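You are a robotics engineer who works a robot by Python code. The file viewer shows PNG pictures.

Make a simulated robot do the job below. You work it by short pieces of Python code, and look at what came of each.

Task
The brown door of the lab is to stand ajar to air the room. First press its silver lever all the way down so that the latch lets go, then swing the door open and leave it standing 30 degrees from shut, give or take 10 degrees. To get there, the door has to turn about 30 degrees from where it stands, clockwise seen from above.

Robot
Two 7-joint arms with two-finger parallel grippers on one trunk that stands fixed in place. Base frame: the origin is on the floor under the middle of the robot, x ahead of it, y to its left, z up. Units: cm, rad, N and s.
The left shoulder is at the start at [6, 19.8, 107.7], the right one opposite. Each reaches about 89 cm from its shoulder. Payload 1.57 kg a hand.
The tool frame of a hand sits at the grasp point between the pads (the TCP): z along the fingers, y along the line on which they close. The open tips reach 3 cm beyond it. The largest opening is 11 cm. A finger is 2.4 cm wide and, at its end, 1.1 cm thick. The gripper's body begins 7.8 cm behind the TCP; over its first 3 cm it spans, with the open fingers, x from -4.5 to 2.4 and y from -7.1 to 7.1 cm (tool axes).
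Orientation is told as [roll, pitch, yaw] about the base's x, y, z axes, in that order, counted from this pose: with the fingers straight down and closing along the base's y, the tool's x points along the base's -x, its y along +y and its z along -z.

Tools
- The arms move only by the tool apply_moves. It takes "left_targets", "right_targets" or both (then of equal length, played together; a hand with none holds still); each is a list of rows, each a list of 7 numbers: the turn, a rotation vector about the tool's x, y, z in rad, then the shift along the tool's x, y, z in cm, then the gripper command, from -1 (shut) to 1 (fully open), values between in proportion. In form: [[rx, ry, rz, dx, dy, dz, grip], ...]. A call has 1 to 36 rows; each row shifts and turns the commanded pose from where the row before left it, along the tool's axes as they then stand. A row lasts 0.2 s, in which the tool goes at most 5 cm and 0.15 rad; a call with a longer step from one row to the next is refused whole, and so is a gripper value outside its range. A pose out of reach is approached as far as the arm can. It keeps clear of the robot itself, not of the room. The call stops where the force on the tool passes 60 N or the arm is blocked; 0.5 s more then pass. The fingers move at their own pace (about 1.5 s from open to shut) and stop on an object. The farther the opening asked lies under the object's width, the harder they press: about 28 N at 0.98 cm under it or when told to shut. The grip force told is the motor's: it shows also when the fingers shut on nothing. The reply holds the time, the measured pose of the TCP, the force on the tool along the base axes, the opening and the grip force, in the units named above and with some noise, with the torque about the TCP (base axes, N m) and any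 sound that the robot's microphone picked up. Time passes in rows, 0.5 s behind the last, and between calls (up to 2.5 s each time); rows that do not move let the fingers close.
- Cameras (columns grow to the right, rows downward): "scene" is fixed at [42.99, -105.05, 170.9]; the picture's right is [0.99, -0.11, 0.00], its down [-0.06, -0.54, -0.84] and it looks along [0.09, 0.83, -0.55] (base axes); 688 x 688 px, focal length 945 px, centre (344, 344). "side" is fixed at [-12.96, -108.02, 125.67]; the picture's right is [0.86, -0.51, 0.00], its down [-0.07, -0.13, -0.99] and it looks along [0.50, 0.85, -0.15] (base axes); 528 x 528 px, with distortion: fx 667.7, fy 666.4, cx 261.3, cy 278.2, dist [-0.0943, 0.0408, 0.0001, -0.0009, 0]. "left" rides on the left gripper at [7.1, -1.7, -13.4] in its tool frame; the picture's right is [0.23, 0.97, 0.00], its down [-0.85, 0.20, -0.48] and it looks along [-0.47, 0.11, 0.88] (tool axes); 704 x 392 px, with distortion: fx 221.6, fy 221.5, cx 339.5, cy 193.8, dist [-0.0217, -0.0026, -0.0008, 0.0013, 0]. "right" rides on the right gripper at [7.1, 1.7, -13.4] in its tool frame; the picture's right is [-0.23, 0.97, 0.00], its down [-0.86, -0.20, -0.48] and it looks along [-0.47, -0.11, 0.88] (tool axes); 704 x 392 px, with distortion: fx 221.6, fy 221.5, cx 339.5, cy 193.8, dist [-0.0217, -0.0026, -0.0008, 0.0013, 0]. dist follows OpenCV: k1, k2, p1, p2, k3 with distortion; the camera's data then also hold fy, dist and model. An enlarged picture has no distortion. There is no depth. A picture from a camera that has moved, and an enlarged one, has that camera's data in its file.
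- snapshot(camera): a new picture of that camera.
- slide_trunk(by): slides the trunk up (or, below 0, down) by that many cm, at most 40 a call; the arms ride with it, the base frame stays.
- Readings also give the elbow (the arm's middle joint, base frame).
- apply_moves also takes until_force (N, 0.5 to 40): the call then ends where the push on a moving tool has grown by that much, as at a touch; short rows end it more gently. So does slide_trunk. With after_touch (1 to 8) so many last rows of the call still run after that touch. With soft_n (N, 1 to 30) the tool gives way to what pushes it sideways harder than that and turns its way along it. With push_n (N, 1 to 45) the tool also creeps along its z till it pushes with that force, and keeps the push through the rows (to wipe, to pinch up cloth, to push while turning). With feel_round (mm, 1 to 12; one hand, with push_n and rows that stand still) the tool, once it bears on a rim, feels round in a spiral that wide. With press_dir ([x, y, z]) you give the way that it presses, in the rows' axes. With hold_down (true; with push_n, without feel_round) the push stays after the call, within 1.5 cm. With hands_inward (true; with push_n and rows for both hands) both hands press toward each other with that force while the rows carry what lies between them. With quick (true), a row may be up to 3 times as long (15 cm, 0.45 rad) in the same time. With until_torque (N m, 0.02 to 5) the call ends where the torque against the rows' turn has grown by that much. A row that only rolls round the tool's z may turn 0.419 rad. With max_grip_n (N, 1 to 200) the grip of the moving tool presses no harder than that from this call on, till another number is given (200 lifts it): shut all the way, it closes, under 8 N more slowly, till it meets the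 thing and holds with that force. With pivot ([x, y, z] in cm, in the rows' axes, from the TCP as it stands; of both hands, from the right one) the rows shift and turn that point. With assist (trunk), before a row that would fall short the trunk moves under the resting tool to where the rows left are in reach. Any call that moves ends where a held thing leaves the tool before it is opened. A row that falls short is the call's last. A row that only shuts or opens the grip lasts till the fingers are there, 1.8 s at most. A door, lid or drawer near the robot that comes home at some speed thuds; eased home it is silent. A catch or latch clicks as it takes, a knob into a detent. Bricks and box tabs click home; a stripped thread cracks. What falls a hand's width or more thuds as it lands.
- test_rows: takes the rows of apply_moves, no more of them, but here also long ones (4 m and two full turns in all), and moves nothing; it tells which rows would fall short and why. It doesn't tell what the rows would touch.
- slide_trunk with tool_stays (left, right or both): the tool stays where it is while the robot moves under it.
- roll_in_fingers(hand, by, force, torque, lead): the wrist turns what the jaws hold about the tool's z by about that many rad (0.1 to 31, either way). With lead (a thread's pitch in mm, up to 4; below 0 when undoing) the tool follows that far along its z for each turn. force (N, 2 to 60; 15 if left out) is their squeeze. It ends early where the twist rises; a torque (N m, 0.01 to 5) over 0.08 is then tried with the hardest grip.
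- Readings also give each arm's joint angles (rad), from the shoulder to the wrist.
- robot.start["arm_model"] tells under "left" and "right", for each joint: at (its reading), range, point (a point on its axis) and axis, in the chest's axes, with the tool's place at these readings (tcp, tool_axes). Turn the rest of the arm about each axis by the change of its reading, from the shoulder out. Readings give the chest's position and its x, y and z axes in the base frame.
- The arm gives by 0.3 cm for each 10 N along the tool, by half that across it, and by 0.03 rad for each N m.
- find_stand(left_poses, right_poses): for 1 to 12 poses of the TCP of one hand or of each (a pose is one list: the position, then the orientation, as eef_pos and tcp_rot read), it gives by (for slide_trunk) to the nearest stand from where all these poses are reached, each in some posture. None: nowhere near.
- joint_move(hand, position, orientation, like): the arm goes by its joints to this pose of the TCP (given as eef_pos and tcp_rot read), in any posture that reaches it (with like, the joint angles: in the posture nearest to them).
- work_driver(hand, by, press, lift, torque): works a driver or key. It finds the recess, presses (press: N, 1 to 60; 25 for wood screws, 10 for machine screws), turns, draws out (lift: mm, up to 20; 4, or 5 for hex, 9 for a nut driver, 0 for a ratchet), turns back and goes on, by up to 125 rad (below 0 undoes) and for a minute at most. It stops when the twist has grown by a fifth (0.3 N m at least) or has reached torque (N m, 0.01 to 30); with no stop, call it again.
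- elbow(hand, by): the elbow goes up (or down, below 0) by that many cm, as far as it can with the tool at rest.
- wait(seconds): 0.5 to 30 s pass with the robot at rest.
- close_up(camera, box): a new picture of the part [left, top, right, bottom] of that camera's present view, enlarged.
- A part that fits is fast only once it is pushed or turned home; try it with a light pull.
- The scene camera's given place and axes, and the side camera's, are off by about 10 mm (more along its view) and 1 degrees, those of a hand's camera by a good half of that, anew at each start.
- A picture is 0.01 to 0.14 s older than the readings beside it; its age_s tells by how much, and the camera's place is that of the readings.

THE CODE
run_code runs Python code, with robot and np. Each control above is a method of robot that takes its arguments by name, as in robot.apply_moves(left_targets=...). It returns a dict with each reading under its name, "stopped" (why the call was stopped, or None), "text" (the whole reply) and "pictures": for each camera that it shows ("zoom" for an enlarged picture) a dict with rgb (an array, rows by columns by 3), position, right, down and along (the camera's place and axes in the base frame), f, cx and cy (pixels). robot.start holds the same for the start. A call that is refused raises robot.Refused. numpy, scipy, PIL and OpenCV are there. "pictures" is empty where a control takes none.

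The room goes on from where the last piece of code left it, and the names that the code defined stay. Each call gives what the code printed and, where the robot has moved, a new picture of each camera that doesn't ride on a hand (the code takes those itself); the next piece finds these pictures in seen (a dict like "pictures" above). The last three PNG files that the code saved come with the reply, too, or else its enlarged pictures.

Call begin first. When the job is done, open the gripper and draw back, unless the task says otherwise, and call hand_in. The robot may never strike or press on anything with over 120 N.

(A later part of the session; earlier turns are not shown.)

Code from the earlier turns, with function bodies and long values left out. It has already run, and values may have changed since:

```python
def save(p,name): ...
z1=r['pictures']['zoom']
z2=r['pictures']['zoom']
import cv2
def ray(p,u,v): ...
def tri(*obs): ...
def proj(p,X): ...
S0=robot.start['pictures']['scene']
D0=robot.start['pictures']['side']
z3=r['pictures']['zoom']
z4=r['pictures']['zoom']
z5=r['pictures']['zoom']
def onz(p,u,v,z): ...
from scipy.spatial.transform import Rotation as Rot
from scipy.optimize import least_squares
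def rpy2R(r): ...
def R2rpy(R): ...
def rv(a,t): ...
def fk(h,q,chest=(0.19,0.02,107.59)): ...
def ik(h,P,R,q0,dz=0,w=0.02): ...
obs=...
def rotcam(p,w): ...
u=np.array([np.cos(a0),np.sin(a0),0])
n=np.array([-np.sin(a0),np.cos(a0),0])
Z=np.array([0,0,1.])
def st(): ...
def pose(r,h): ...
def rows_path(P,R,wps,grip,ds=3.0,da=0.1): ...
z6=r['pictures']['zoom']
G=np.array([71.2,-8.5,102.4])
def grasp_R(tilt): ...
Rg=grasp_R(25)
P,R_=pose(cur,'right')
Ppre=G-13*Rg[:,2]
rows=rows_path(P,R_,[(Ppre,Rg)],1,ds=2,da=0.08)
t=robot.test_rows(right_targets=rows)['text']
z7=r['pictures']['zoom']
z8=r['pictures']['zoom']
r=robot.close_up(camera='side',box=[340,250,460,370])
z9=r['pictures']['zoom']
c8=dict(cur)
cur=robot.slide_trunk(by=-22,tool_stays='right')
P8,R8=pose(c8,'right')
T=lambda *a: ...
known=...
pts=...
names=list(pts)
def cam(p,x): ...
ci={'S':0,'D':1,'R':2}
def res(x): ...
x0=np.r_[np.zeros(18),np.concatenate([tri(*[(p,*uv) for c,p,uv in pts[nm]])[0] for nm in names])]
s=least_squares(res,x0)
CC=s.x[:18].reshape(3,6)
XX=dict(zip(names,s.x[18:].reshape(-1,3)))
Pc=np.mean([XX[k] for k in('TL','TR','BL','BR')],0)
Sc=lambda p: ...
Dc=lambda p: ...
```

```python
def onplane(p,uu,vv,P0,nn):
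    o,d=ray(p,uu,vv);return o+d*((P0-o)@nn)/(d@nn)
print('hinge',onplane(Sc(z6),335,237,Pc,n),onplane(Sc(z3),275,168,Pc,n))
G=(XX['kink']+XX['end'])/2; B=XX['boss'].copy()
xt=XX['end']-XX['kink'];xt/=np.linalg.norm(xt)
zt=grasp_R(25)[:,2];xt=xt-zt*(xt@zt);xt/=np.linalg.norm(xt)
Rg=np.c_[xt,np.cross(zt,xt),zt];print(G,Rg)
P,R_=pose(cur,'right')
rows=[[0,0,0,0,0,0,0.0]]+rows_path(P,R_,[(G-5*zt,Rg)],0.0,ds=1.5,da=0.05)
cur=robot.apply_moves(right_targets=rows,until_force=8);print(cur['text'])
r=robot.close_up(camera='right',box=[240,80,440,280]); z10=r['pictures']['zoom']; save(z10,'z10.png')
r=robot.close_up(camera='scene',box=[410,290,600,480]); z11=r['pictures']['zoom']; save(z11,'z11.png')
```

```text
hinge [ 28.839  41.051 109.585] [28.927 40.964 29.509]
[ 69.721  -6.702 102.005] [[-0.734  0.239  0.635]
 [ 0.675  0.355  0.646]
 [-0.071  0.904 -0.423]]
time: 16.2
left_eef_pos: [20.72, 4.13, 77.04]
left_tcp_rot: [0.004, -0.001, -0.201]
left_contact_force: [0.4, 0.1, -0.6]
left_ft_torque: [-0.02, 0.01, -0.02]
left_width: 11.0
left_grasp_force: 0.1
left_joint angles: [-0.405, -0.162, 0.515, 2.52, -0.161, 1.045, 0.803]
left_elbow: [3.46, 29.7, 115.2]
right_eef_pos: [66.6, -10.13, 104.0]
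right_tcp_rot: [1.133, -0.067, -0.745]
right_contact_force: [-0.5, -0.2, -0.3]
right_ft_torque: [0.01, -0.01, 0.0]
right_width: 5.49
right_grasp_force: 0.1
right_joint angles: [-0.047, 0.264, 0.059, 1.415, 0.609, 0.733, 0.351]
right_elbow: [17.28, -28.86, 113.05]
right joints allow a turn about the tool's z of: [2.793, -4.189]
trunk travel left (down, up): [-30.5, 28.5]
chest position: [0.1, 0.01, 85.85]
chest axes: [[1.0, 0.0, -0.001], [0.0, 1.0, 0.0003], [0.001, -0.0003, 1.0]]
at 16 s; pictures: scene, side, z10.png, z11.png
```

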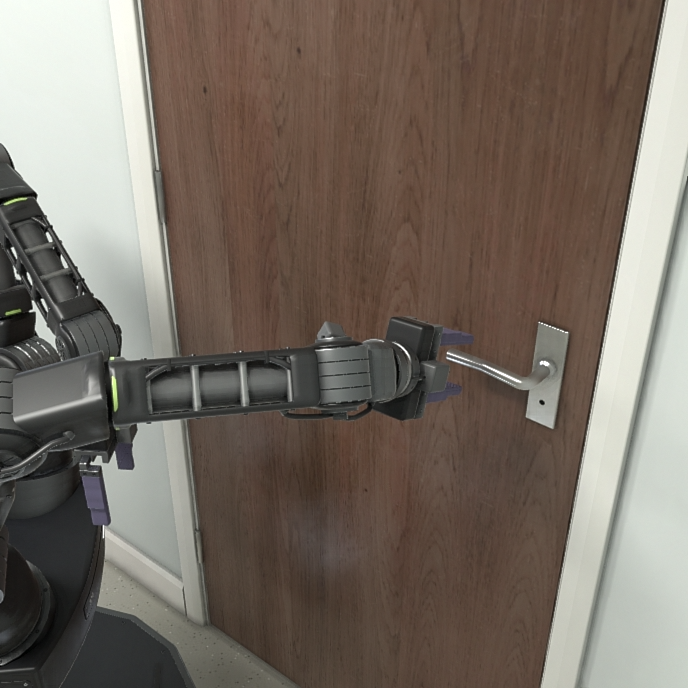

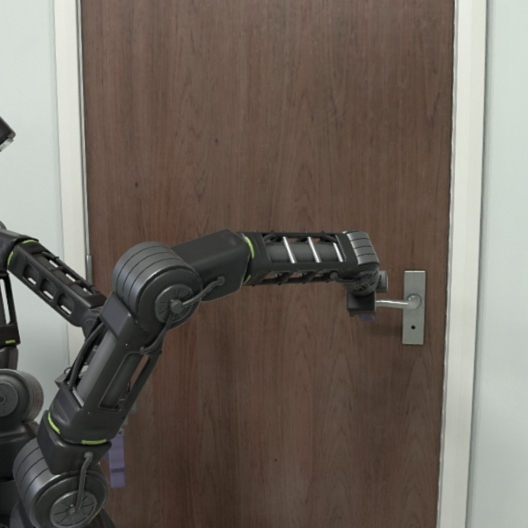

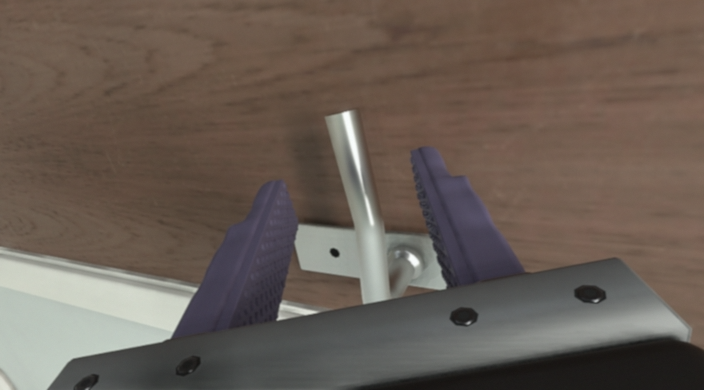

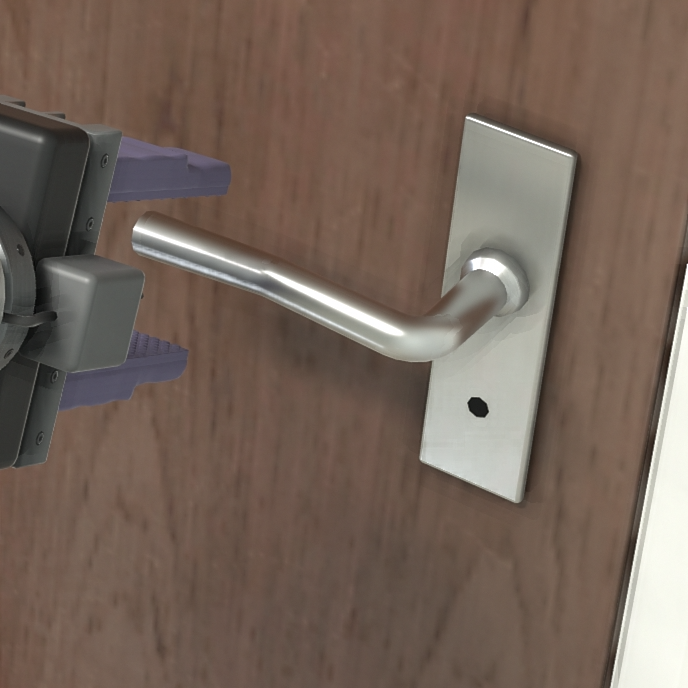

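```python
H=np.array([28.9,41.0,0])
Rc=lambda p:cam(p,CC[2])
for k in('end','kink','hole'):print(k,proj(Rc(z10),XX[k]))
P,R_=pose(cur,'right')
rows=rows_path(P,R_,[(G-0.2*zt,Rg)],0.0,ds=0.5,da=0.05)
cur=robot.apply_moves(right_targets=rows,until_force=6);print(cur['text'])
r=robot.close_up(camera='right',box=[240,80,440,280]); z12=r['pictures']['zoom']; save(z12,'z12.png')
r=robot.close_up(camera='scene',box=[410,290,600,480]); z13=r['pictures']['zoom']; save(z13,'z13.png')
for k in('end','kink','hole'):print(k,proj(Rc(z12),XX[k]))
```

```text
end [342.584 109.664]
kink [369.07  223.416]
hole [336.059 252.304]
time: 18.7
left_eef_pos: [20.73, 4.13, 77.04]
left_tcp_rot: [0.004, -0.001, -0.201]
left_contact_force: [0.3, -0.1, 0.3]
left_ft_torque: [0.02, 0.0, 0.01]
left_width: 11.0
left_grasp_force: 0.0
left_joint angles: [-0.405, -0.162, 0.515, 2.52, -0.161, 1.045, 0.803]
left_elbow: [3.46, 29.7, 115.2]
right_eef_pos: [69.37, -6.59, 102.33]
right_tcp_rot: [1.136, -0.073, -0.747]
right_contact_force: [-0.1, 0.0, -0.5]
right_ft_torque: [0.02, -0.02, -0.01]
right_width: 5.49
right_grasp_force: 0.1
right_joint angles: [-0.094, 0.375, 0.068, 1.344, 0.585, 0.663, 0.375]
right_elbow: [20.69, -27.86, 111.96]
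right joints allow a turn about the tool's z of: [2.793, -4.189]
trunk travel left (down, up): [-30.5, 28.5]
chest position: [0.11, 0.02, 85.85]
chest axes: [[1.0, 0.0, -0.0011], [0.0, 1.0, 0.0002], [0.0011, -0.0002, 1.0]]
end [326.57  154.331]
kink [359.822 290.635]
hole [323.653 298.716]
at 19 s; pictures: scene, side, z12.png, z13.png
```

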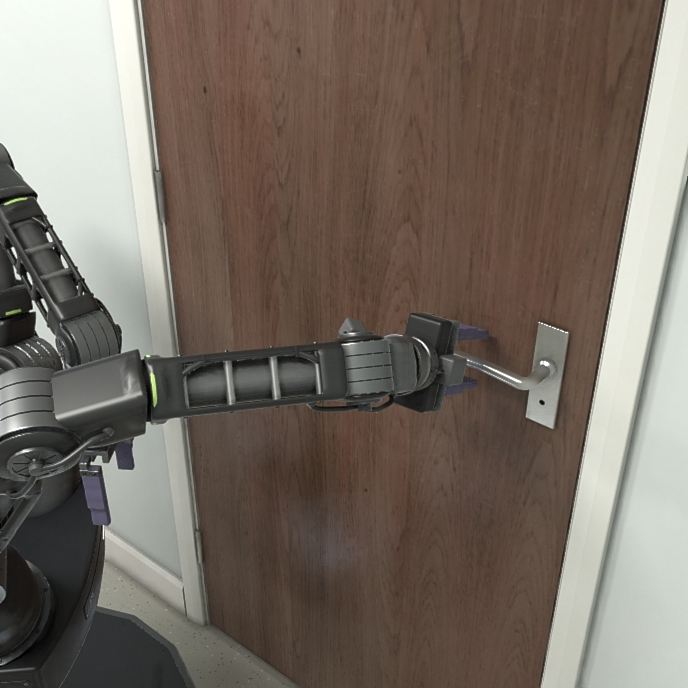

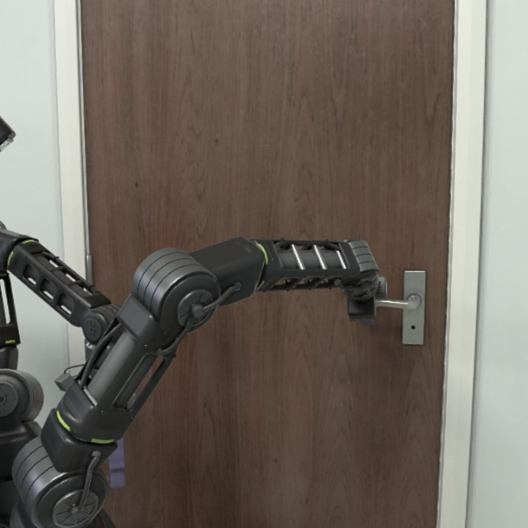

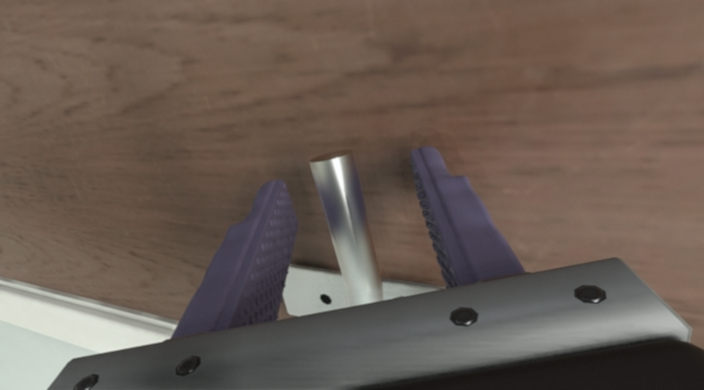

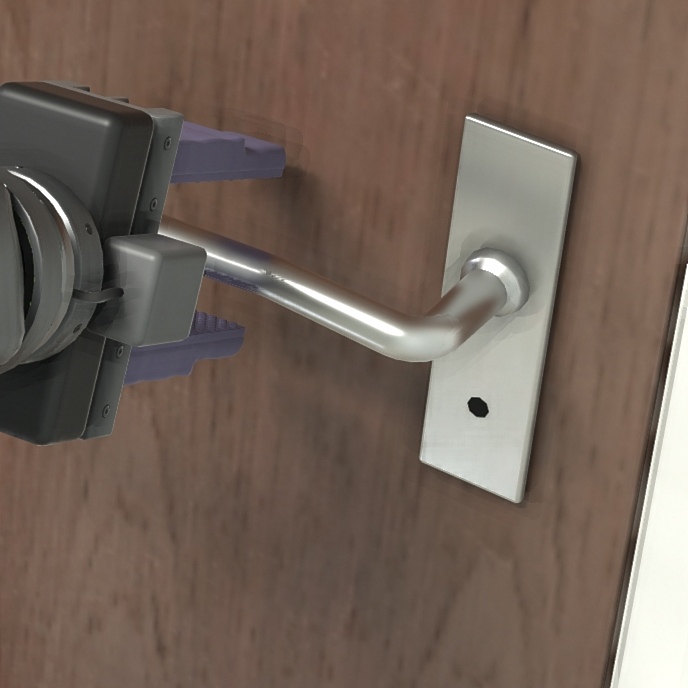

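```python
def brief(r,h='right'):
    print('t',r['time'],'stop',r['stopped'],'pos',r[h+'_eef_pos'],'rot',r[h+'_tcp_rot'],'F',r[h+'_contact_force'],'T',r[h+'_ft_torque'],'w',r[h+'_width'],'g',r[h+'_grasp_force'])
    for l in r['text'].split('\n'):
        if not l.startswith(('left','right_','time','chest','trunk','right joints')): print('   ',l)
cur=robot.apply_moves(right_targets=[[0,0,0,0,0,0,-1]]+[[0,0,0,0,0,0,-1]]*3);brief(cur)
P0,R0g=pose(cur,'right')
def tp(lev,door,back=0):
    M=rv(n,-np.radians(lev));P=B+M@(P0-B);Rr=M@R0g
    M=rv(Z,-np.radians(door));P=H+M@(P-H);Rr=M@Rr
    return P-back*Rr[:,2],Rr
print(tp(30,0)[0])
wps=[tp(*a) for a in [(15,0),(30,0),(45,0),(45,3),(45,6),(30,6),(15,6),(0,6),(0,10),(0,14),(0,18),(0,22),(0,26),(0,30),(0,30,4),(0,30,8)]]
rows=rows_path(P0,R0g,wps,-1,ds=5,da=0.15);print(len(rows),robot.test_rows(right_targets=rows)['text'])
```

```text
t 20.5 stop None pos [69.49, -6.57, 102.18] rot [1.127, -0.074, -0.746] F [-2.8, -1.2, -0.5] T [0.02, -0.16, -0.01] w 1.56 g 28.5
[70.31  -7.376 97.602]
22 every row is in reach
at 21 s; pictures: scene, side
```

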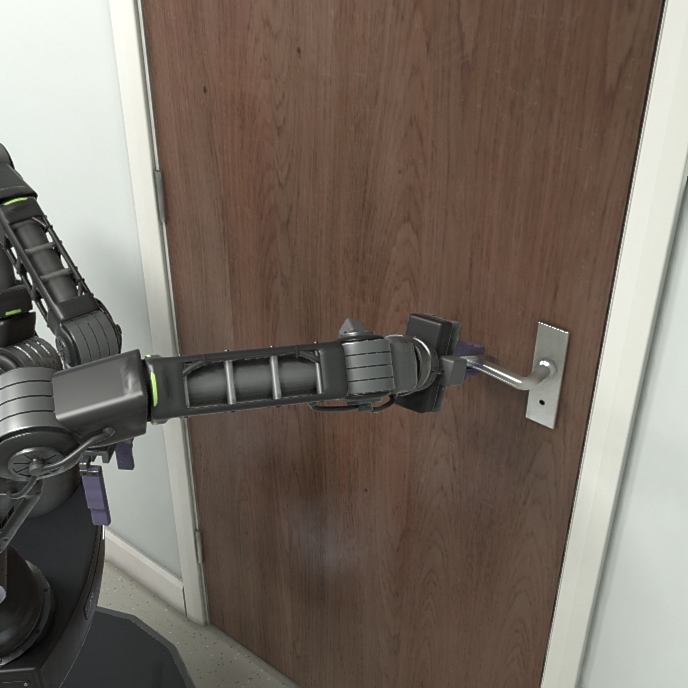

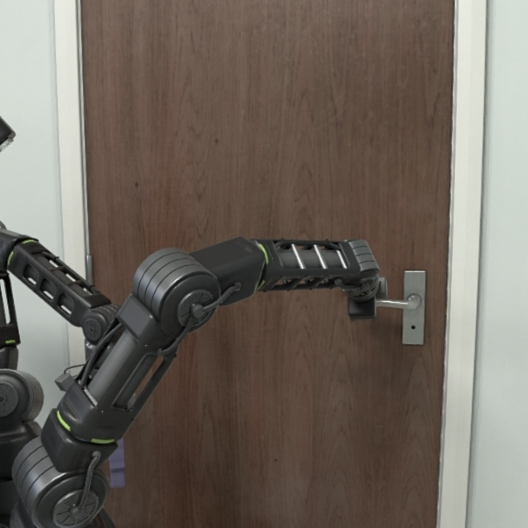

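```python
state=[0.,0.]
def info(r):
    P,R_=pose(r,'right');F=np.array(r['right_contact_force']);Tq=np.array(r['right_ft_torque'])
    M=rv(Z,-np.radians(state[1]));nn=M@n;uu=M@u;Bb=H+M@(B-H)
    d=P-Bb;d0=P0-B
    ang=np.degrees(np.arctan2(-d[2],-d@uu)-np.arctan2(-d0[2],-d0@u))
    tq=(np.cross(d/100,F)+Tq)@nn
    Pe,Re=tp(*state)
    print('cmd',state,'lever %.1f torque %.2f'%(ang,tq),'F(u,n,z)',np.array([F@uu,F@nn,F[2]]),'T',Tq,'err',np.array([uu,nn,Z])@(P-Pe),'rerr',Rot.from_matrix(R_@Re.T).as_rotvec(),'w',r['right_width'],r['stopped'])
    for l in r['text'].split('\n'):
        if not l.startswith(('left','right_','time','chest','trunk','right joints')): print('   ',l)
    return tq
def go(lev,door,N,hold=2,**kw):
    global cur
    a=np.array(state);b=np.array([lev,door],float)
    rows=rows_path(*tp(*a),[tp(*(a+(b-a)*(i+1)/N)) for i in range(N)],-1,ds=5,da=0.15)+[[0,0,0,0,0,0,-1]]*hold
    cur=robot.apply_moves(right_targets=rows,**kw);state[:]=[float(lev),float(door)]
    return info(cur)
for lev in (5,10,15,20,25):
    tq=go(lev,0,3)
    if cur['stopped'] or abs(tq)>2.0 or np.linalg.norm(cur['right_contact_force'])>28:break
r=robot.close_up(camera='scene',box=[410,290,600,480]); save(r['pictures']['zoom'],'a.png')
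r=robot.close_up(camera='side',box=[340,250,460,370]); save(r['pictures']['zoom'],'b.png')
```

```text
cmd [5.0, 0.0] lever 5.3 torque 0.32 F(u,n,z) [-2.049  0.23  -0.1  ] T [ 0.17  0.27 -0.28] err [-0.072 -0.063 -0.055] rerr [ 0.009 -0.003  0.001] w 1.56 None
cmd [10.0, 0.0] lever 8.9 torque 0.40 F(u,n,z) [-3.826 -0.815 -0.2  ] T [ 0.31  0.21 -0.08] err [-0.03  -0.128  0.165] rerr [ 0.014 -0.001  0.001] w 1.56 None
cmd [15.0, 0.0] lever 14.3 torque 0.43 F(u,n,z) [-3.613 -0.746  0.2  ] T [ 0.23  0.25 -0.28] err [-0.056 -0.179  0.095] rerr [ 0.013 -0.     0.002] w 1.56 None
cmd [20.0, 0.0] lever 18.9 torque 0.45 F(u,n,z) [-4.748 -1.161  0.   ] T [ 0.22  0.22 -0.24] err [-0.084  0.032  0.157] rerr [ 0.012 -0.003  0.   ] w 1.56 None
cmd [25.0, 0.0] lever 24.0 torque 0.67 F(u,n,z) [-5.052 -3.562  0.7  ] T [ 0.49  0.12 -0.14] err [-0.144 -0.105  0.116] rerr [0.013 0.001 0.002] w 1.56 None
at 27 s; pictures: scene, side, a.png, b.png
```

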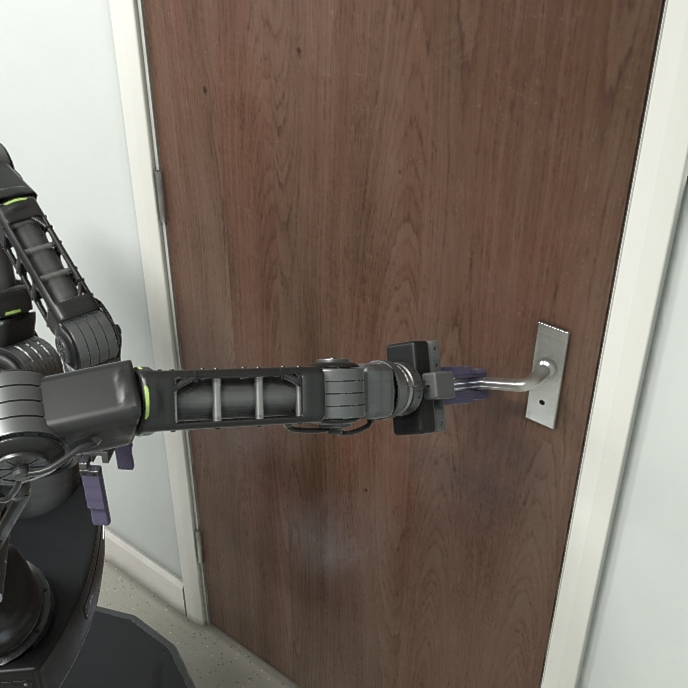

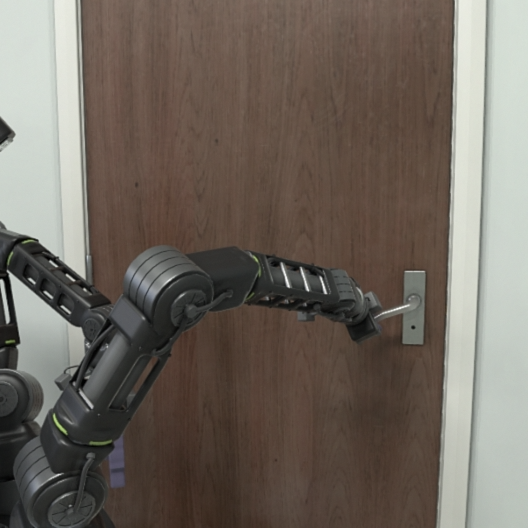

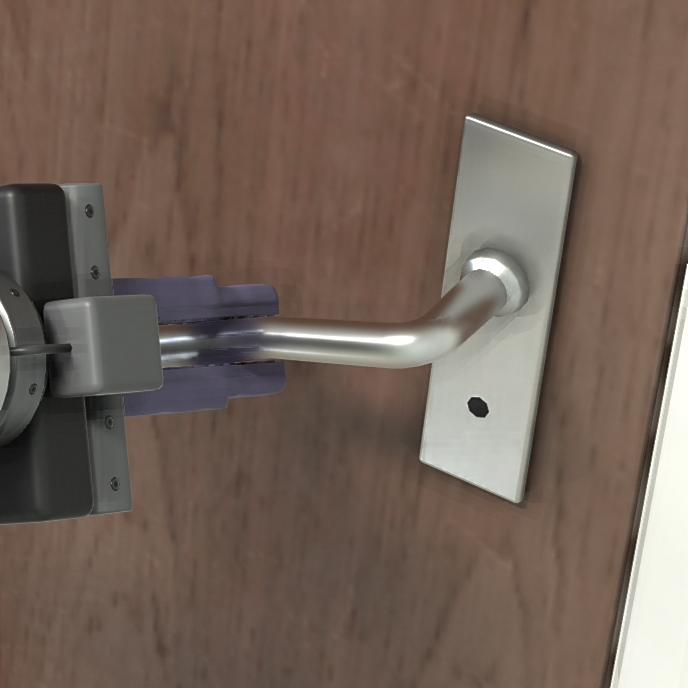

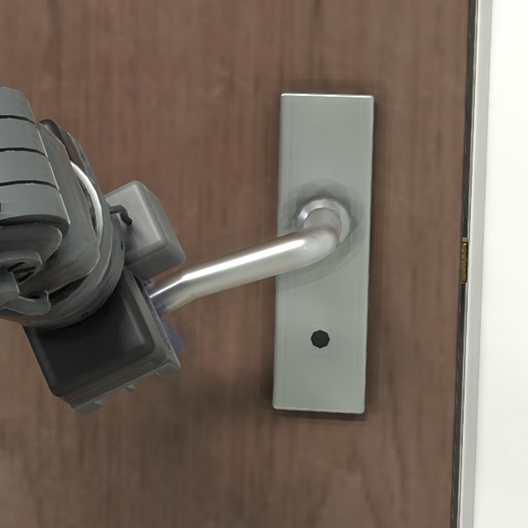

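```python
for lev in np.arange(27.5,62,2.5):
    tq=go(lev,0,2)
    if cur['stopped'] or abs(tq)>1.6 or np.linalg.norm(cur['right_contact_force'])>22:break
r=robot.close_up(camera='scene',box=[410,290,600,480]); save(r['pictures']['zoom'],'a.png')
r=robot.close_up(camera='side',box=[340,250,460,370]); save(r['pictures']['zoom'],'b.png')
```

```text
cmd [27.5, 0.0] lever 25.3 torque 0.68 F(u,n,z) [-5.684 -3.062  0.6  ] T [ 0.46  0.14 -0.1 ] err [-0.018 -0.121  0.376] rerr [ 0.01   0.005 -0.001] w 1.56 None
cmd [30.0, 0.0] lever 28.9 torque 0.53 F(u,n,z) [-5.663 -0.658 -0.6  ] T [ 0.39  0.08 -0.25] err [-0.098 -0.101  0.138] rerr [0.012 0.003 0.003] w 1.56 None
cmd [32.5, 0.0] lever 31.0 torque 0.39 F(u,n,z) [-4.316 -0.316 -1.2  ] T [0.27 0.13 0.03] err [-0.201 -0.215  0.151] rerr [ 0.013 -0.     0.001] w 1.56 None
cmd [35.0, 0.0] lever 33.8 torque 0.55 F(u,n,z) [-3.837 -2.088  0.5  ] T [ 0.26  0.2  -0.28] err [-0.005 -0.091  0.215] rerr [ 0.008 -0.004  0.002] w 1.56 None
cmd [37.5, 0.0] lever 35.6 torque 0.50 F(u,n,z) [-3.896 -0.744 -0.1  ] T [ 0.32  0.12 -0.07] err [-0.044 -0.029  0.33 ] rerr [ 0.01   0.002 -0.001] w 1.56 None
cmd [40.0, 0.0] lever 39.2 torque 0.70 F(u,n,z) [-6.751 -3.83   0.7  ] T [ 0.3   0.08 -0.02] err [-0.084 -0.109  0.094] rerr [ 0.01  -0.003  0.001] w 1.56 None
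cmd [42.5, 0.0] lever 40.2 torque 1.38 F(u,n,z) [-8.66  -3.743  1.6  ] T [ 0.75  0.33 -0.08] err [-0.285 -0.138  0.247] rerr [0.022 0.006 0.003] w 1.57 None
cmd [45.0, 0.0] lever 40.2 torque 1.77 F(u,n,z) [-10.     -3.378   5.5  ] T [0.76 0.38 0.18] err [-0.542 -0.138  0.549] rerr [0.024 0.003 0.012] w 1.68 None
at 34 s; pictures: scene, side, a.png, b.png
```

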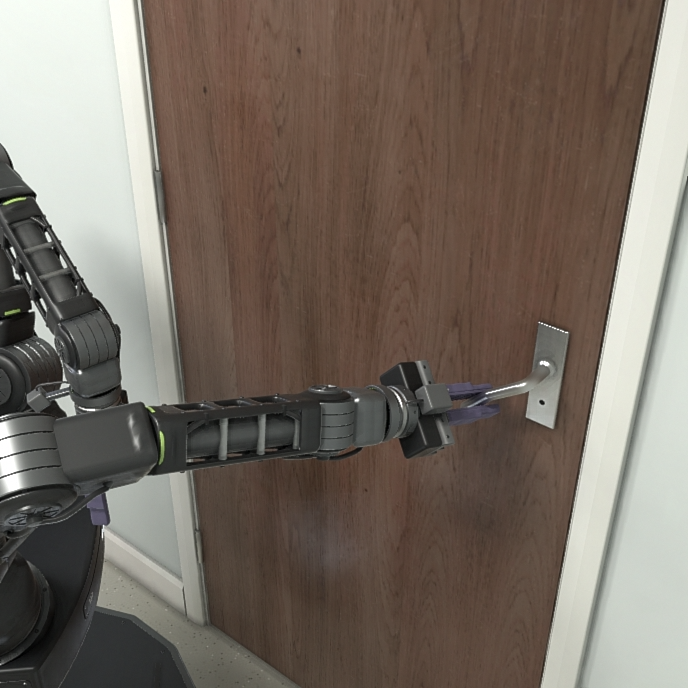

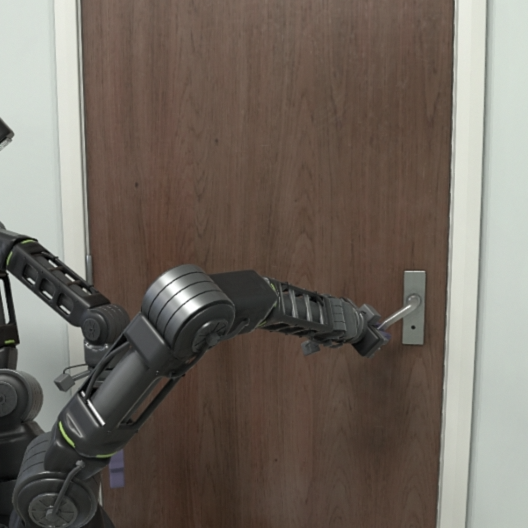

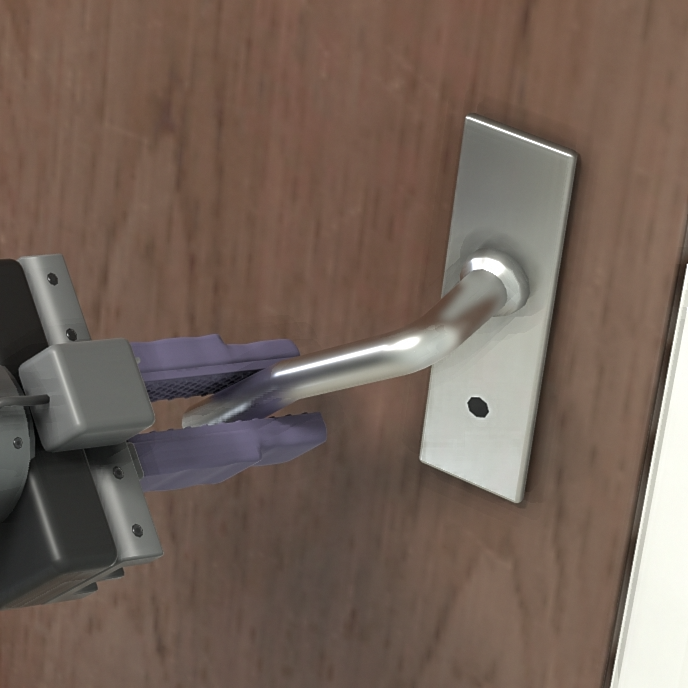

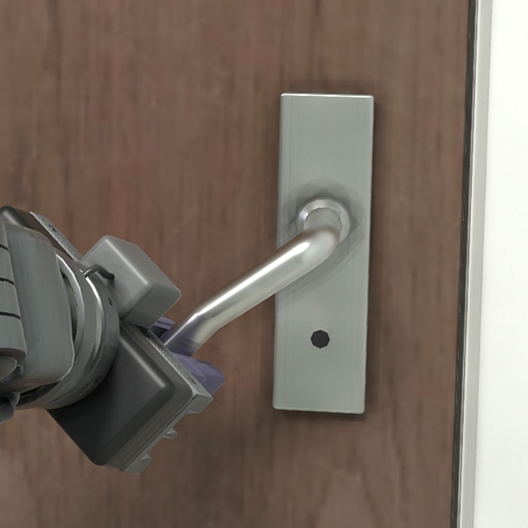

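```python
for lev,door,N in [(44,0.5,3),(44,1.2,3),(43.5,2.5,4),(43,4.5,5),(43,7,6)]:
    tq=go(lev,door,N)
    if cur['stopped'] or np.linalg.norm(cur['right_contact_force'])>28:break
r=robot.close_up(camera='scene',box=[380,290,620,530]); save(r['pictures']['zoom'],'a.png')
```

```text
cmd [44.0, 0.5] lever 40.1 torque 1.10 F(u,n,z) [-8.556  1.626  2.4  ] T [ 0.46  0.17 -0.1 ] err [-0.357  0.042  0.503] rerr [ 0.016 -0.003  0.009] w 1.66 None
cmd [44.0, 1.2] lever 39.8 torque 1.26 F(u,n,z) [-8.994  1.092  3.5  ] T [ 0.56  0.14 -0.25] err [-0.446 -0.113  0.503] rerr [0.017 0.001 0.005] w 1.66 None
cmd [43.5, 2.5] lever 40.0 torque 1.17 F(u,n,z) [-5.698  1.075  4.1  ] T [ 0.59  0.18 -0.13] err [-0.369 -0.199  0.425] rerr [ 0.013 -0.005  0.004] w 1.64 None
cmd [43.0, 4.5] lever 40.2 torque 1.13 F(u,n,z) [-6.434 -0.237  3.7  ] T [ 0.58  0.1  -0.3 ] err [-0.247 -0.005  0.376] rerr [ 0.014 -0.006  0.004] w 1.63 None
cmd [43.0, 7.0] lever 39.6 torque 1.20 F(u,n,z) [-7.559  0.135  3.5  ] T [ 0.58  0.11 -0.27] err [-0.307  0.277  0.456] rerr [ 0.018 -0.004  0.003] w 1.6 None
at 41 s; pictures: scene, side, a.png
```

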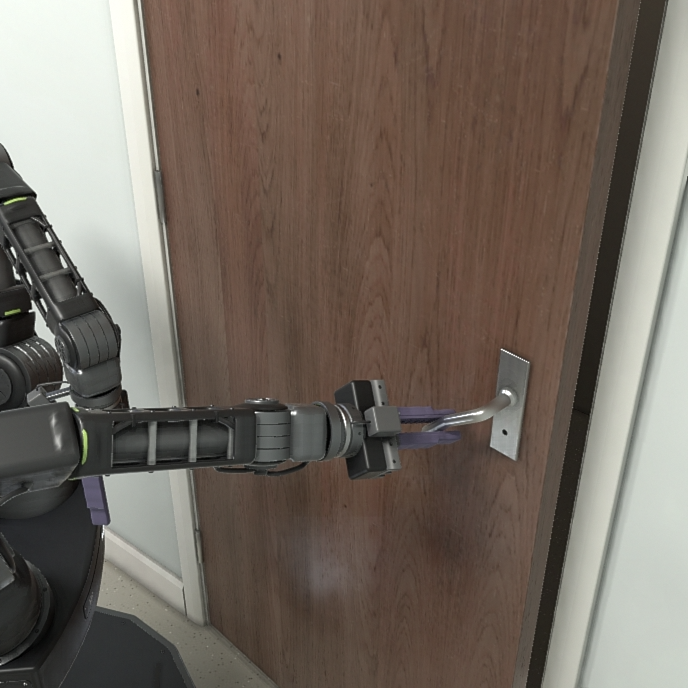

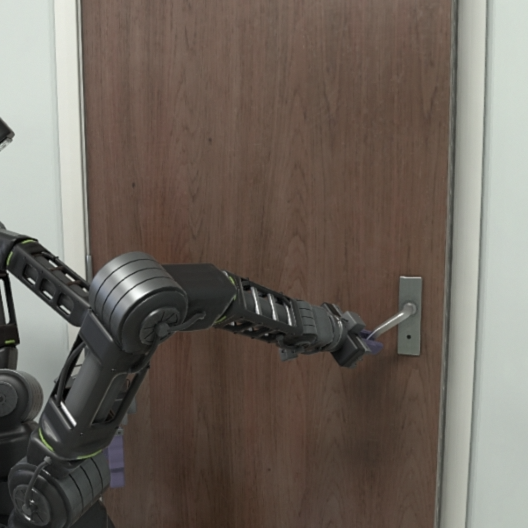

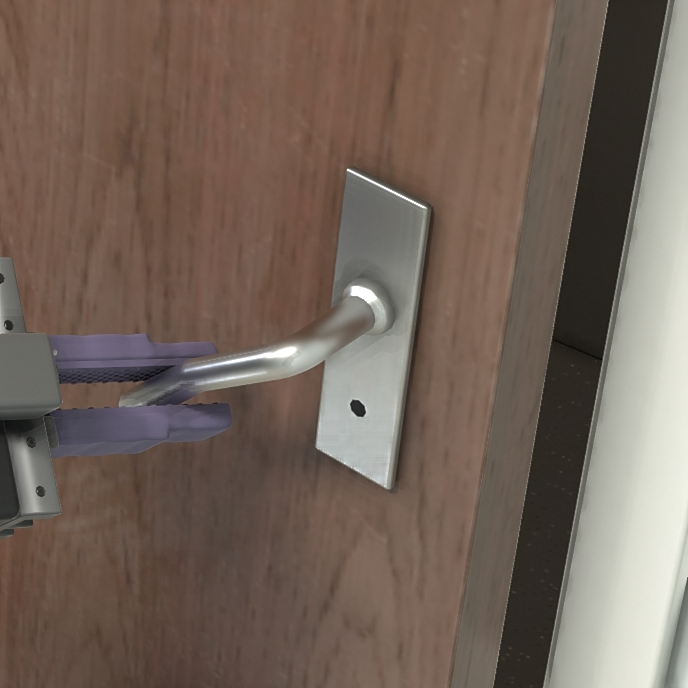

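```python
for lev,door,N in [(22,8,7),(1,9,7),(1,14,10),(1,20,12)]:
    tq=go(lev,door,N)
    if cur['stopped'] or np.linalg.norm(cur['right_contact_force'])>25:break
print(cur['text'])
```

```text
cmd [22.0, 8.0] lever 21.8 torque 0.55 F(u,n,z) [-5.195  0.457  0.6  ] T [ 0.23  0.23 -0.31] err [-0.17  -0.205 -0.034] rerr [0.007 0.    0.003] w 1.59 None
cmd [1.0, 9.0] lever -0.2 torque 0.31 F(u,n,z) [-2.902  0.281  0.1  ] T [ 0.39 -0.01  0.04] err [-0.054 -0.269  0.199] rerr [ 0.008 -0.001 -0.   ] w 1.59 None
    heard: thud
cmd [1.0, 14.0] lever 0.4 torque 0.19 F(u,n,z) [-4.148  0.313  0.3  ] T [ 0.21 -0.02 -0.28] err [ 0.068 -0.318  0.099] rerr [ 0.008 -0.005  0.002] w 1.59 None
cmd [1.0, 20.0] lever 0.9 torque 0.29 F(u,n,z) [-5.589 -0.104  0.2  ] T [ 0.24  0.13 -0.35] err [ 0.027 -0.192  0.009] rerr [ 0.001 -0.006  0.002] w 1.59 None
time: 49.8
left_eef_pos: [20.77, 4.16, 77.08]
left_tcp_rot: [0.004, -0.001, -0.201]
left_contact_force: [-0.9, 0.6, -0.1]
left_mean force: [-0.14, -0.03, 0.11]
left_ft_torque: [0.02, 0.0, -0.03]
left_width: 11.0
left_grasp_force: 0.0
left_joint angles: [-0.405, -0.162, 0.515, 2.52, -0.161, 1.045, 0.803]
left_elbow: [3.46, 29.7, 115.2]
right_eef_pos: [50.61, -17.69, 102.03]
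right_tcp_rot: [1.132, -0.093, -1.094]
right_contact_force: [-2.5, 5.0, 0.2]
right_mean force: [-2.01, 5.14, -0.66]
right_ft_torque: [0.24, 0.13, -0.35]
right_width: 1.59
right_grasp_force: 27.9
right_joint angles: [0.576, -0.483, 0.478, 2.157, 0.937, 0.571, 0.222]
right_elbow: [-2.74, -22.74, 115.51]
right joints allow a turn about the tool's z of: [2.967, -4.887]
trunk travel left (down, up): [-30.5, 28.5]
chest position: [0.04, -0.02, 85.68]
chest axes: [[1.0, 0.0, -0.0001], [0.0, 1.0, -0.0003], [0.0001, 0.0003, 1.0]]
at 50 s; pictures: scene, side
```

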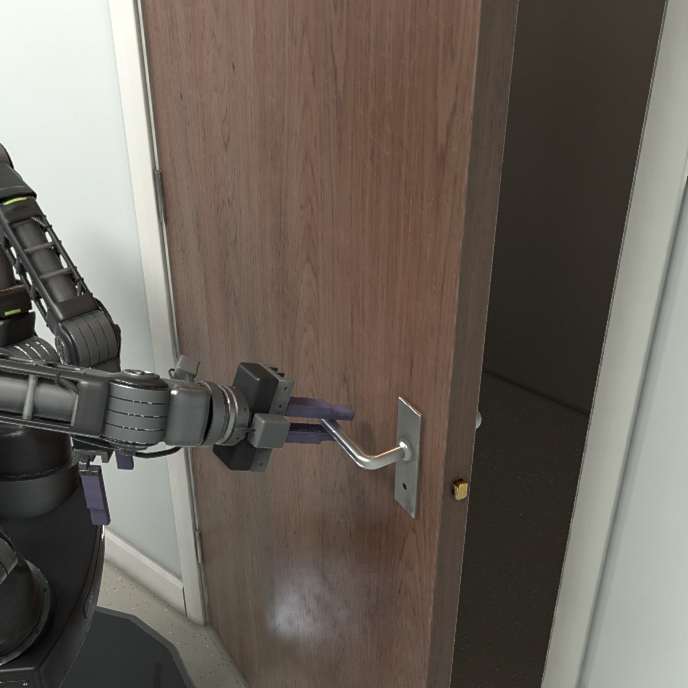

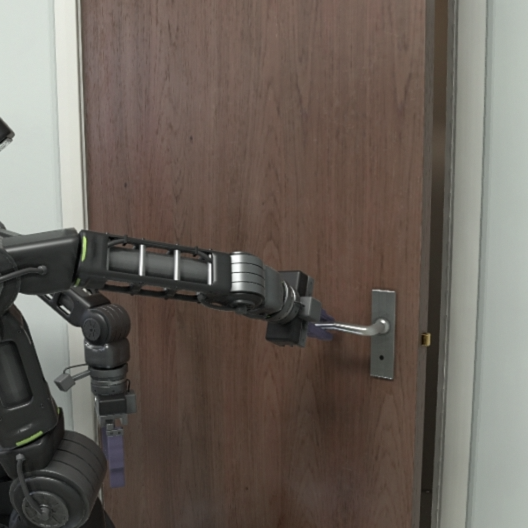

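```python
rows=rows_path(*tp(1,20),[tp(1,23),tp(1,26),tp(1,30),tp(1,30,5),tp(1,30,10)],-1,ds=5,da=0.15)
print(robot.test_rows(right_targets=rows)['text'])
for lev,door,N in [(1,25,12),(1,28.5,10),(0.5,30,8)]:
    tq=go(lev,door,N)
    if cur['stopped'] or np.linalg.norm(cur['right_contact_force'])>20:break
cur=robot.wait(seconds=1.5);info(cur)
print(cur['text'])
```

```text
every row is in reach
cmd [1.0, 25.0] lever 1.1 torque 0.11 F(u,n,z) [-1.71   0.853  0.1  ] T [ 0.13 -0.07 -0.2 ] err [-0.017 -0.37  -0.011] rerr [ 0.002 -0.005  0.003] w 1.59 None
cmd [1.0, 28.5] lever 0.8 torque 0.06 F(u,n,z) [-2.824  0.34  -0.5  ] T [ 0.14 -0.11  0.01] err [ 0.003 -0.223  0.039] rerr [ 0.004 -0.008  0.003] w 1.59 None
cmd [0.5, 30.0] lever 0.8 torque 0.06 F(u,n,z) [-6.6    0.897  0.9  ] T [-0.01 -0.04 -0.31] err [-0.041 -0.182 -0.05 ] rerr [-0.001 -0.009  0.007] w 1.59 None
cmd [0.5, 30.0] lever 0.7 torque 0.07 F(u,n,z) [-5.332  2.101  0.9  ] T [-0.02  0.02 -0.25] err [-0.047 -0.202 -0.03 ] rerr [ 0.001 -0.008  0.005] w 1.59 None
time: 58.8
left_eef_pos: [20.83, 4.12, 77.08]
left_tcp_rot: [0.004, -0.003, -0.201]
left_contact_force: [-1.0, 0.3, -0.4]
left_mean force: [-0.12, 0.13, 0.03]
left_ft_torque: [0.01, -0.01, 0.0]
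left_width: 11.0
left_grasp_force: 0.0
left_joint angles: [-0.405, -0.164, 0.515, 2.519, -0.159, 1.051, 0.801]
left_elbow: [3.35, 29.81, 114.9]
right_eef_pos: [40.06, -20.5, 102.07]
right_tcp_rot: [1.135, -0.084, -1.265]
right_contact_force: [0.6, 5.7, 0.9]
right_mean force: [-0.28, 5.93, 1.29]
right_ft_torque: [-0.02, 0.02, -0.25]
right_width: 1.59
right_grasp_force: 28.0
right_joint angles: [0.48, -0.915, 0.298, 2.396, 0.777, 0.668, 0.469]
right_elbow: [-13.16, -16.52, 109.91]
trunk travel left (down, up): [-30.5, 28.5]
chest position: [0.07, 0.0, 85.64]
chest axes: [[1.0, 0.0, 0.0002], [0.0, 1.0, -0.0006], [-0.0002, 0.0006, 1.0]]
at 59 s; pictures: scene, side
```

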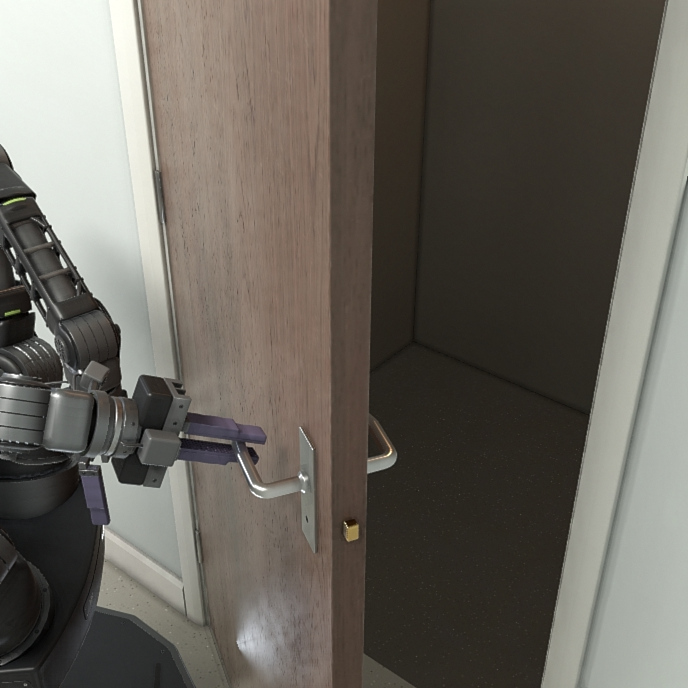

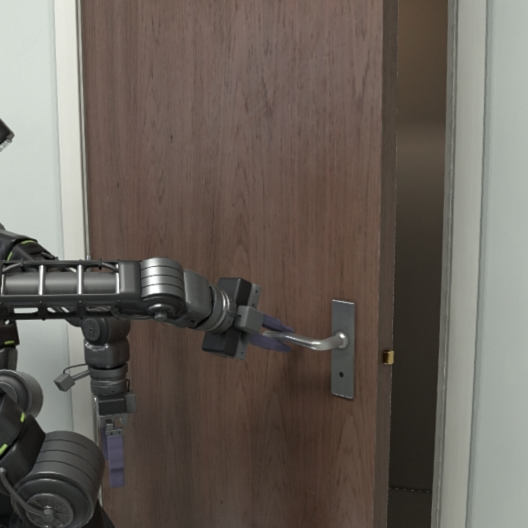

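```python
cur=robot.apply_moves(right_targets=[[0,0,0,0,0,0,-0.1]]*3);brief(cur)
rows=[[0,0,0,0,0,-1.0,-0.1]]*10
t=robot.test_rows(right_targets=rows)['text'];print(t)
if 'every row' in t and cur['right_width']>4:
    cur=robot.apply_moves(right_targets=rows,until_force=8);brief(cur)
    if not cur['stopped']:
        cur=robot.apply_moves(right_targets=[[0,0,0,0,0,0,1]]);brief(cur)
print(cur['text'])
za=robot.close_up(camera='scene',box=[220,400,400,580])['pictures']['zoom']; save(za,'a.png')
zb=robot.close_up(camera='side',box=[270,280,410,420])['pictures']['zoom']; save(zb,'b.png')
Rf=robot.snapshot(camera='right')['pictures']['right'];save(Rf,'r.png')
```

```text
t 61.8 stop None pos [40.12, -20.43, 101.79] rot [1.135, -0.082, -1.267] F [0.8, 0.7, 1.0] T [0.0, 0.03, 0.03] w 4.97 g 0.1
every row is in reach
t 66.2 stop None pos [31.42, -22.94, 106.14] rot [1.137, -0.082, -1.267] F [-0.4, -0.6, -0.6] T [0.03, 0.01, -0.01] w 4.97 g 0.1
t 67.5 stop None pos [31.41, -23.13, 106.19] rot [1.137, -0.082, -1.266] F [-0.4, 0.2, 1.3] T [0.0, 0.0, -0.01] w 10.97 g 0.1
time: 67.5
left_eef_pos: [20.63, 4.07, 77.14]
left_tcp_rot: [0.004, -0.003, -0.201]
left_contact_force: [0.2, 0.2, -0.3]
left_mean force: [-0.13, 0.0, 0.25]
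left_ft_torque: [0.0, -0.02, 0.02]
left_width: 11.0
left_grasp_force: 0.0
left_joint angles: [-0.405, -0.164, 0.515, 2.519, -0.159, 1.051, 0.801]
left_elbow: [3.35, 29.81, 114.9]
right_eef_pos: [31.41, -23.13, 106.19]
right_tcp_rot: [1.137, -0.082, -1.266]
right_contact_force: [-0.4, 0.2, 1.3]
right_mean force: [0.06, -0.15, -0.13]
right_ft_torque: [0.0, 0.0, -0.01]
right_width: 10.97
right_grasp_force: 0.1
right_joint angles: [0.346, -1.136, 0.108, 2.328, 0.494, 0.937, 0.682]
right_elbow: [-18.7, -16.42, 103.93]
right joints allow a turn about the tool's z of: [0.0, -5.061]
trunk travel left (down, up): [-30.5, 28.5]
chest position: [0.06, -0.06, 85.64]
chest axes: [[1.0, 0.0, 0.0004], [0.0, 1.0, 0.0001], [-0.0004, -0.0001, 1.0]]
at 67 s; pictures: scene, side, a.png, b.png, r.png
```

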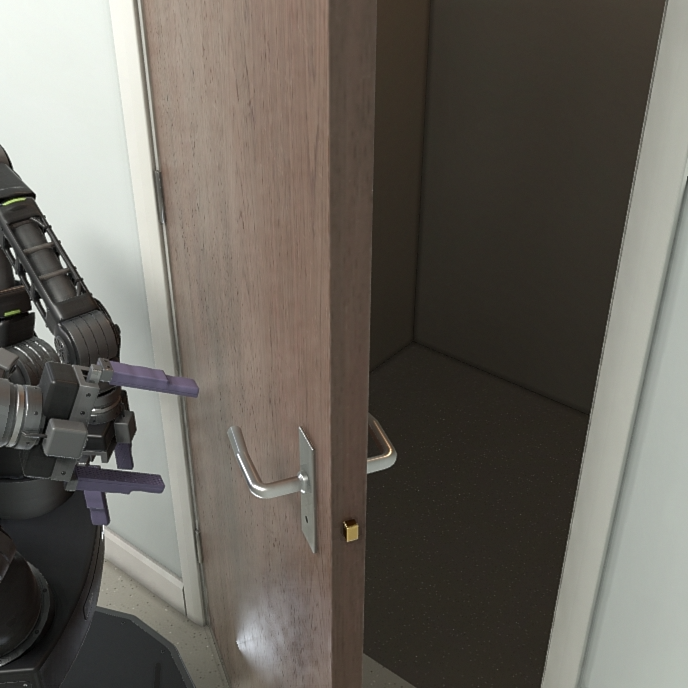

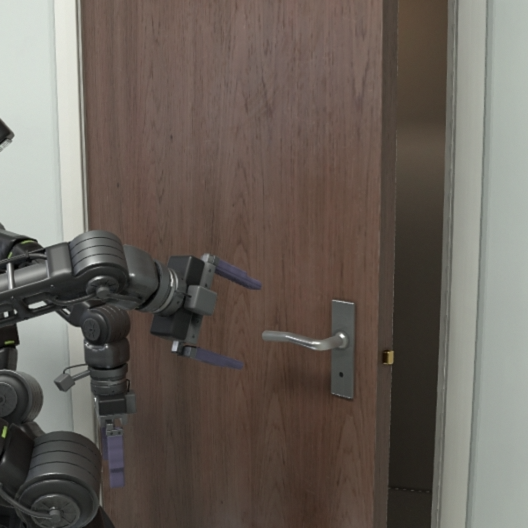

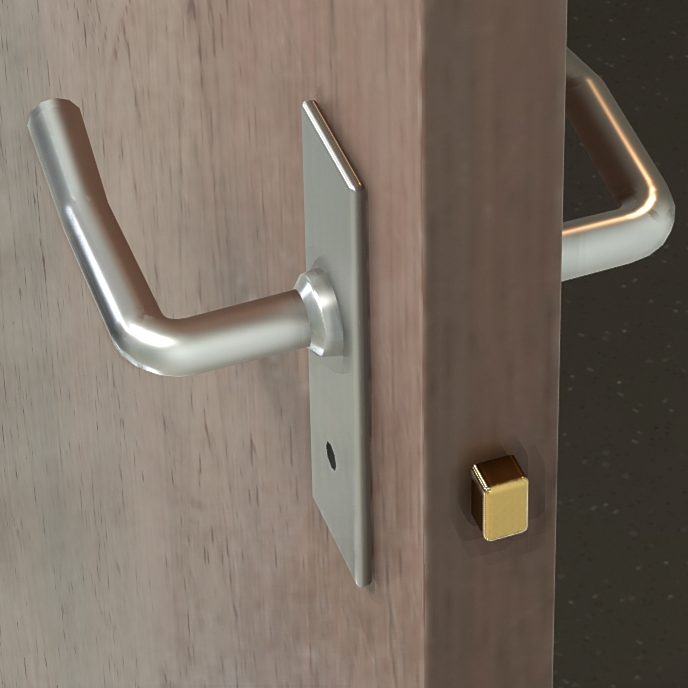

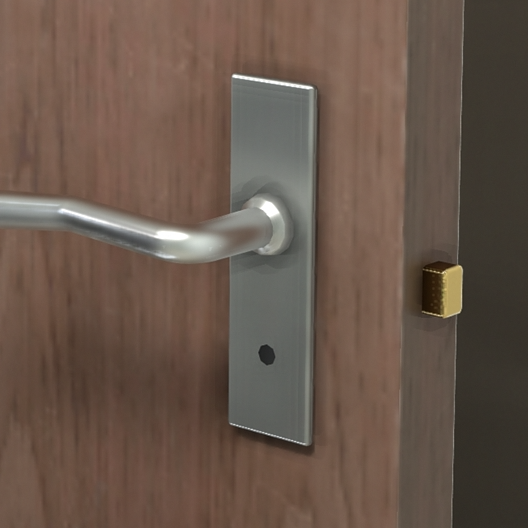

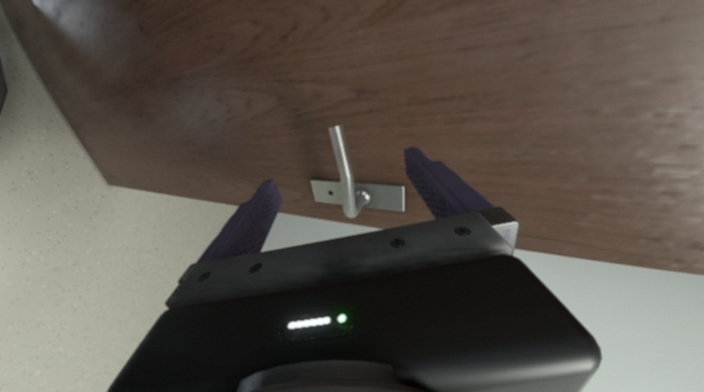

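```python
X=tri((Sc(za),331,456),(Dc(zb),266.5,354.5));print(X)
ang=lambda X:np.degrees(np.arctan2(X[1]-H[1],X[0]-H[0]))
print('angle',ang(XX['hole'])-ang(X[0]),'radii',np.linalg.norm((X[0]-H)[:2]),np.linalg.norm((XX['hole']-H)[:2]))
rows=[[0,0,0,0,0,-1.0,1]]*5
t=robot.test_rows(right_targets=rows)['text'];print(t)
if 'every row' in t:
    cur=robot.apply_moves(right_targets=rows,until_force=8);brief(cur)
cur=robot.wait(seconds=8);brief(cur);brief(cur,'left')
zc=robot.close_up(camera='scene',box=[220,400,400,580])['pictures']['zoom']; save(zc,'a.png')
g=lambda p:cv2.cvtColor(np.asarray(p['rgb']).astype(np.uint8),cv2.COLOR_RGB2GRAY).astype(np.float32)
print('drift px',cv2.phaseCorrelate(g(za),g(zc)))
```

```text
(array([ 47.556, -27.604,  96.389]), [0.01, 0.01])
angle 30.127133802979834 radii 71.09517816061032 71.42581578948115
every row is in reach
t 70.4 stop None pos [27.13, -24.22, 108.26] rot [1.137, -0.082, -1.266] F [-0.2, 0.1, 0.0] T [-0.01, -0.02, -0.01] w 10.97 g 0.0
t 78.4 stop None pos [27.14, -24.22, 108.25] rot [1.137, -0.082, -1.266] F [0.2, 0.3, 0.7] T [0.01, -0.03, 0.0] w 10.97 g 0.0
t 78.4 stop None pos [20.62, 4.07, 77.14] rot [0.004, -0.003, -0.201] F [0.5, -0.1, -0.1] T [-0.01, 0.01, -0.01] w 11.0 g 0.1
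drift px ((-0.009307372138778192, -0.0071773912455341815), 0.9951892193452812)
at 78 s; pictures: scene, side, a.png
```

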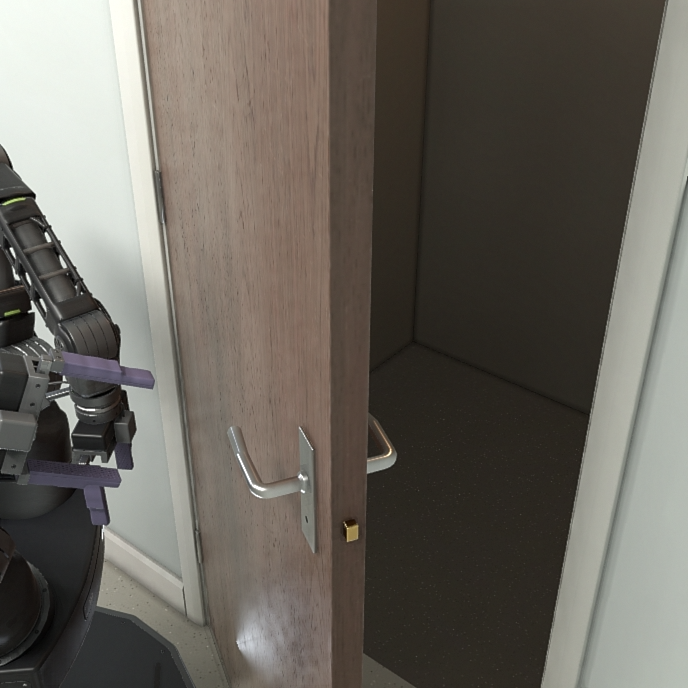

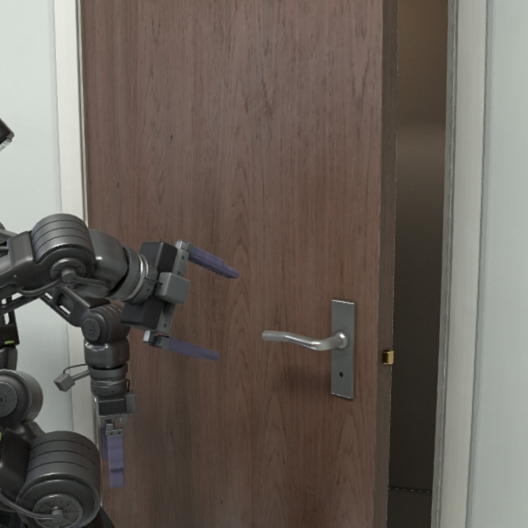

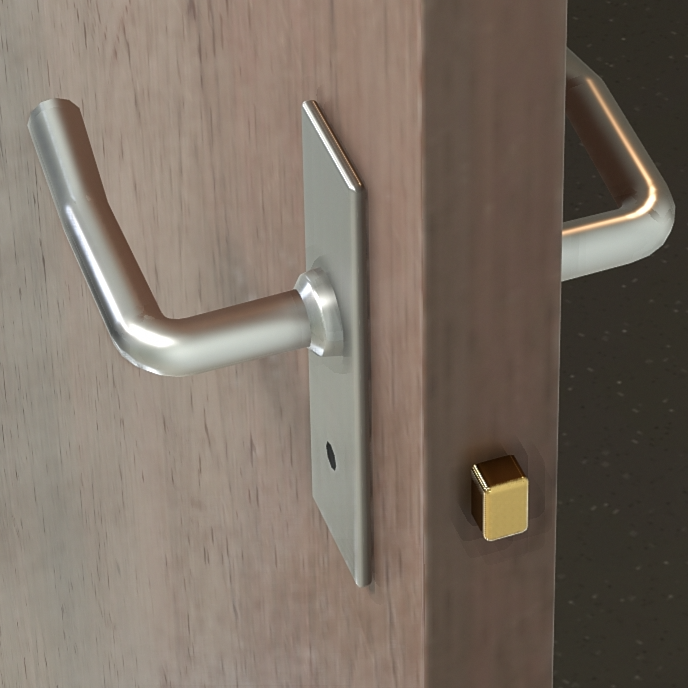

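Request:
hand_in()

```text
Handed in.
```

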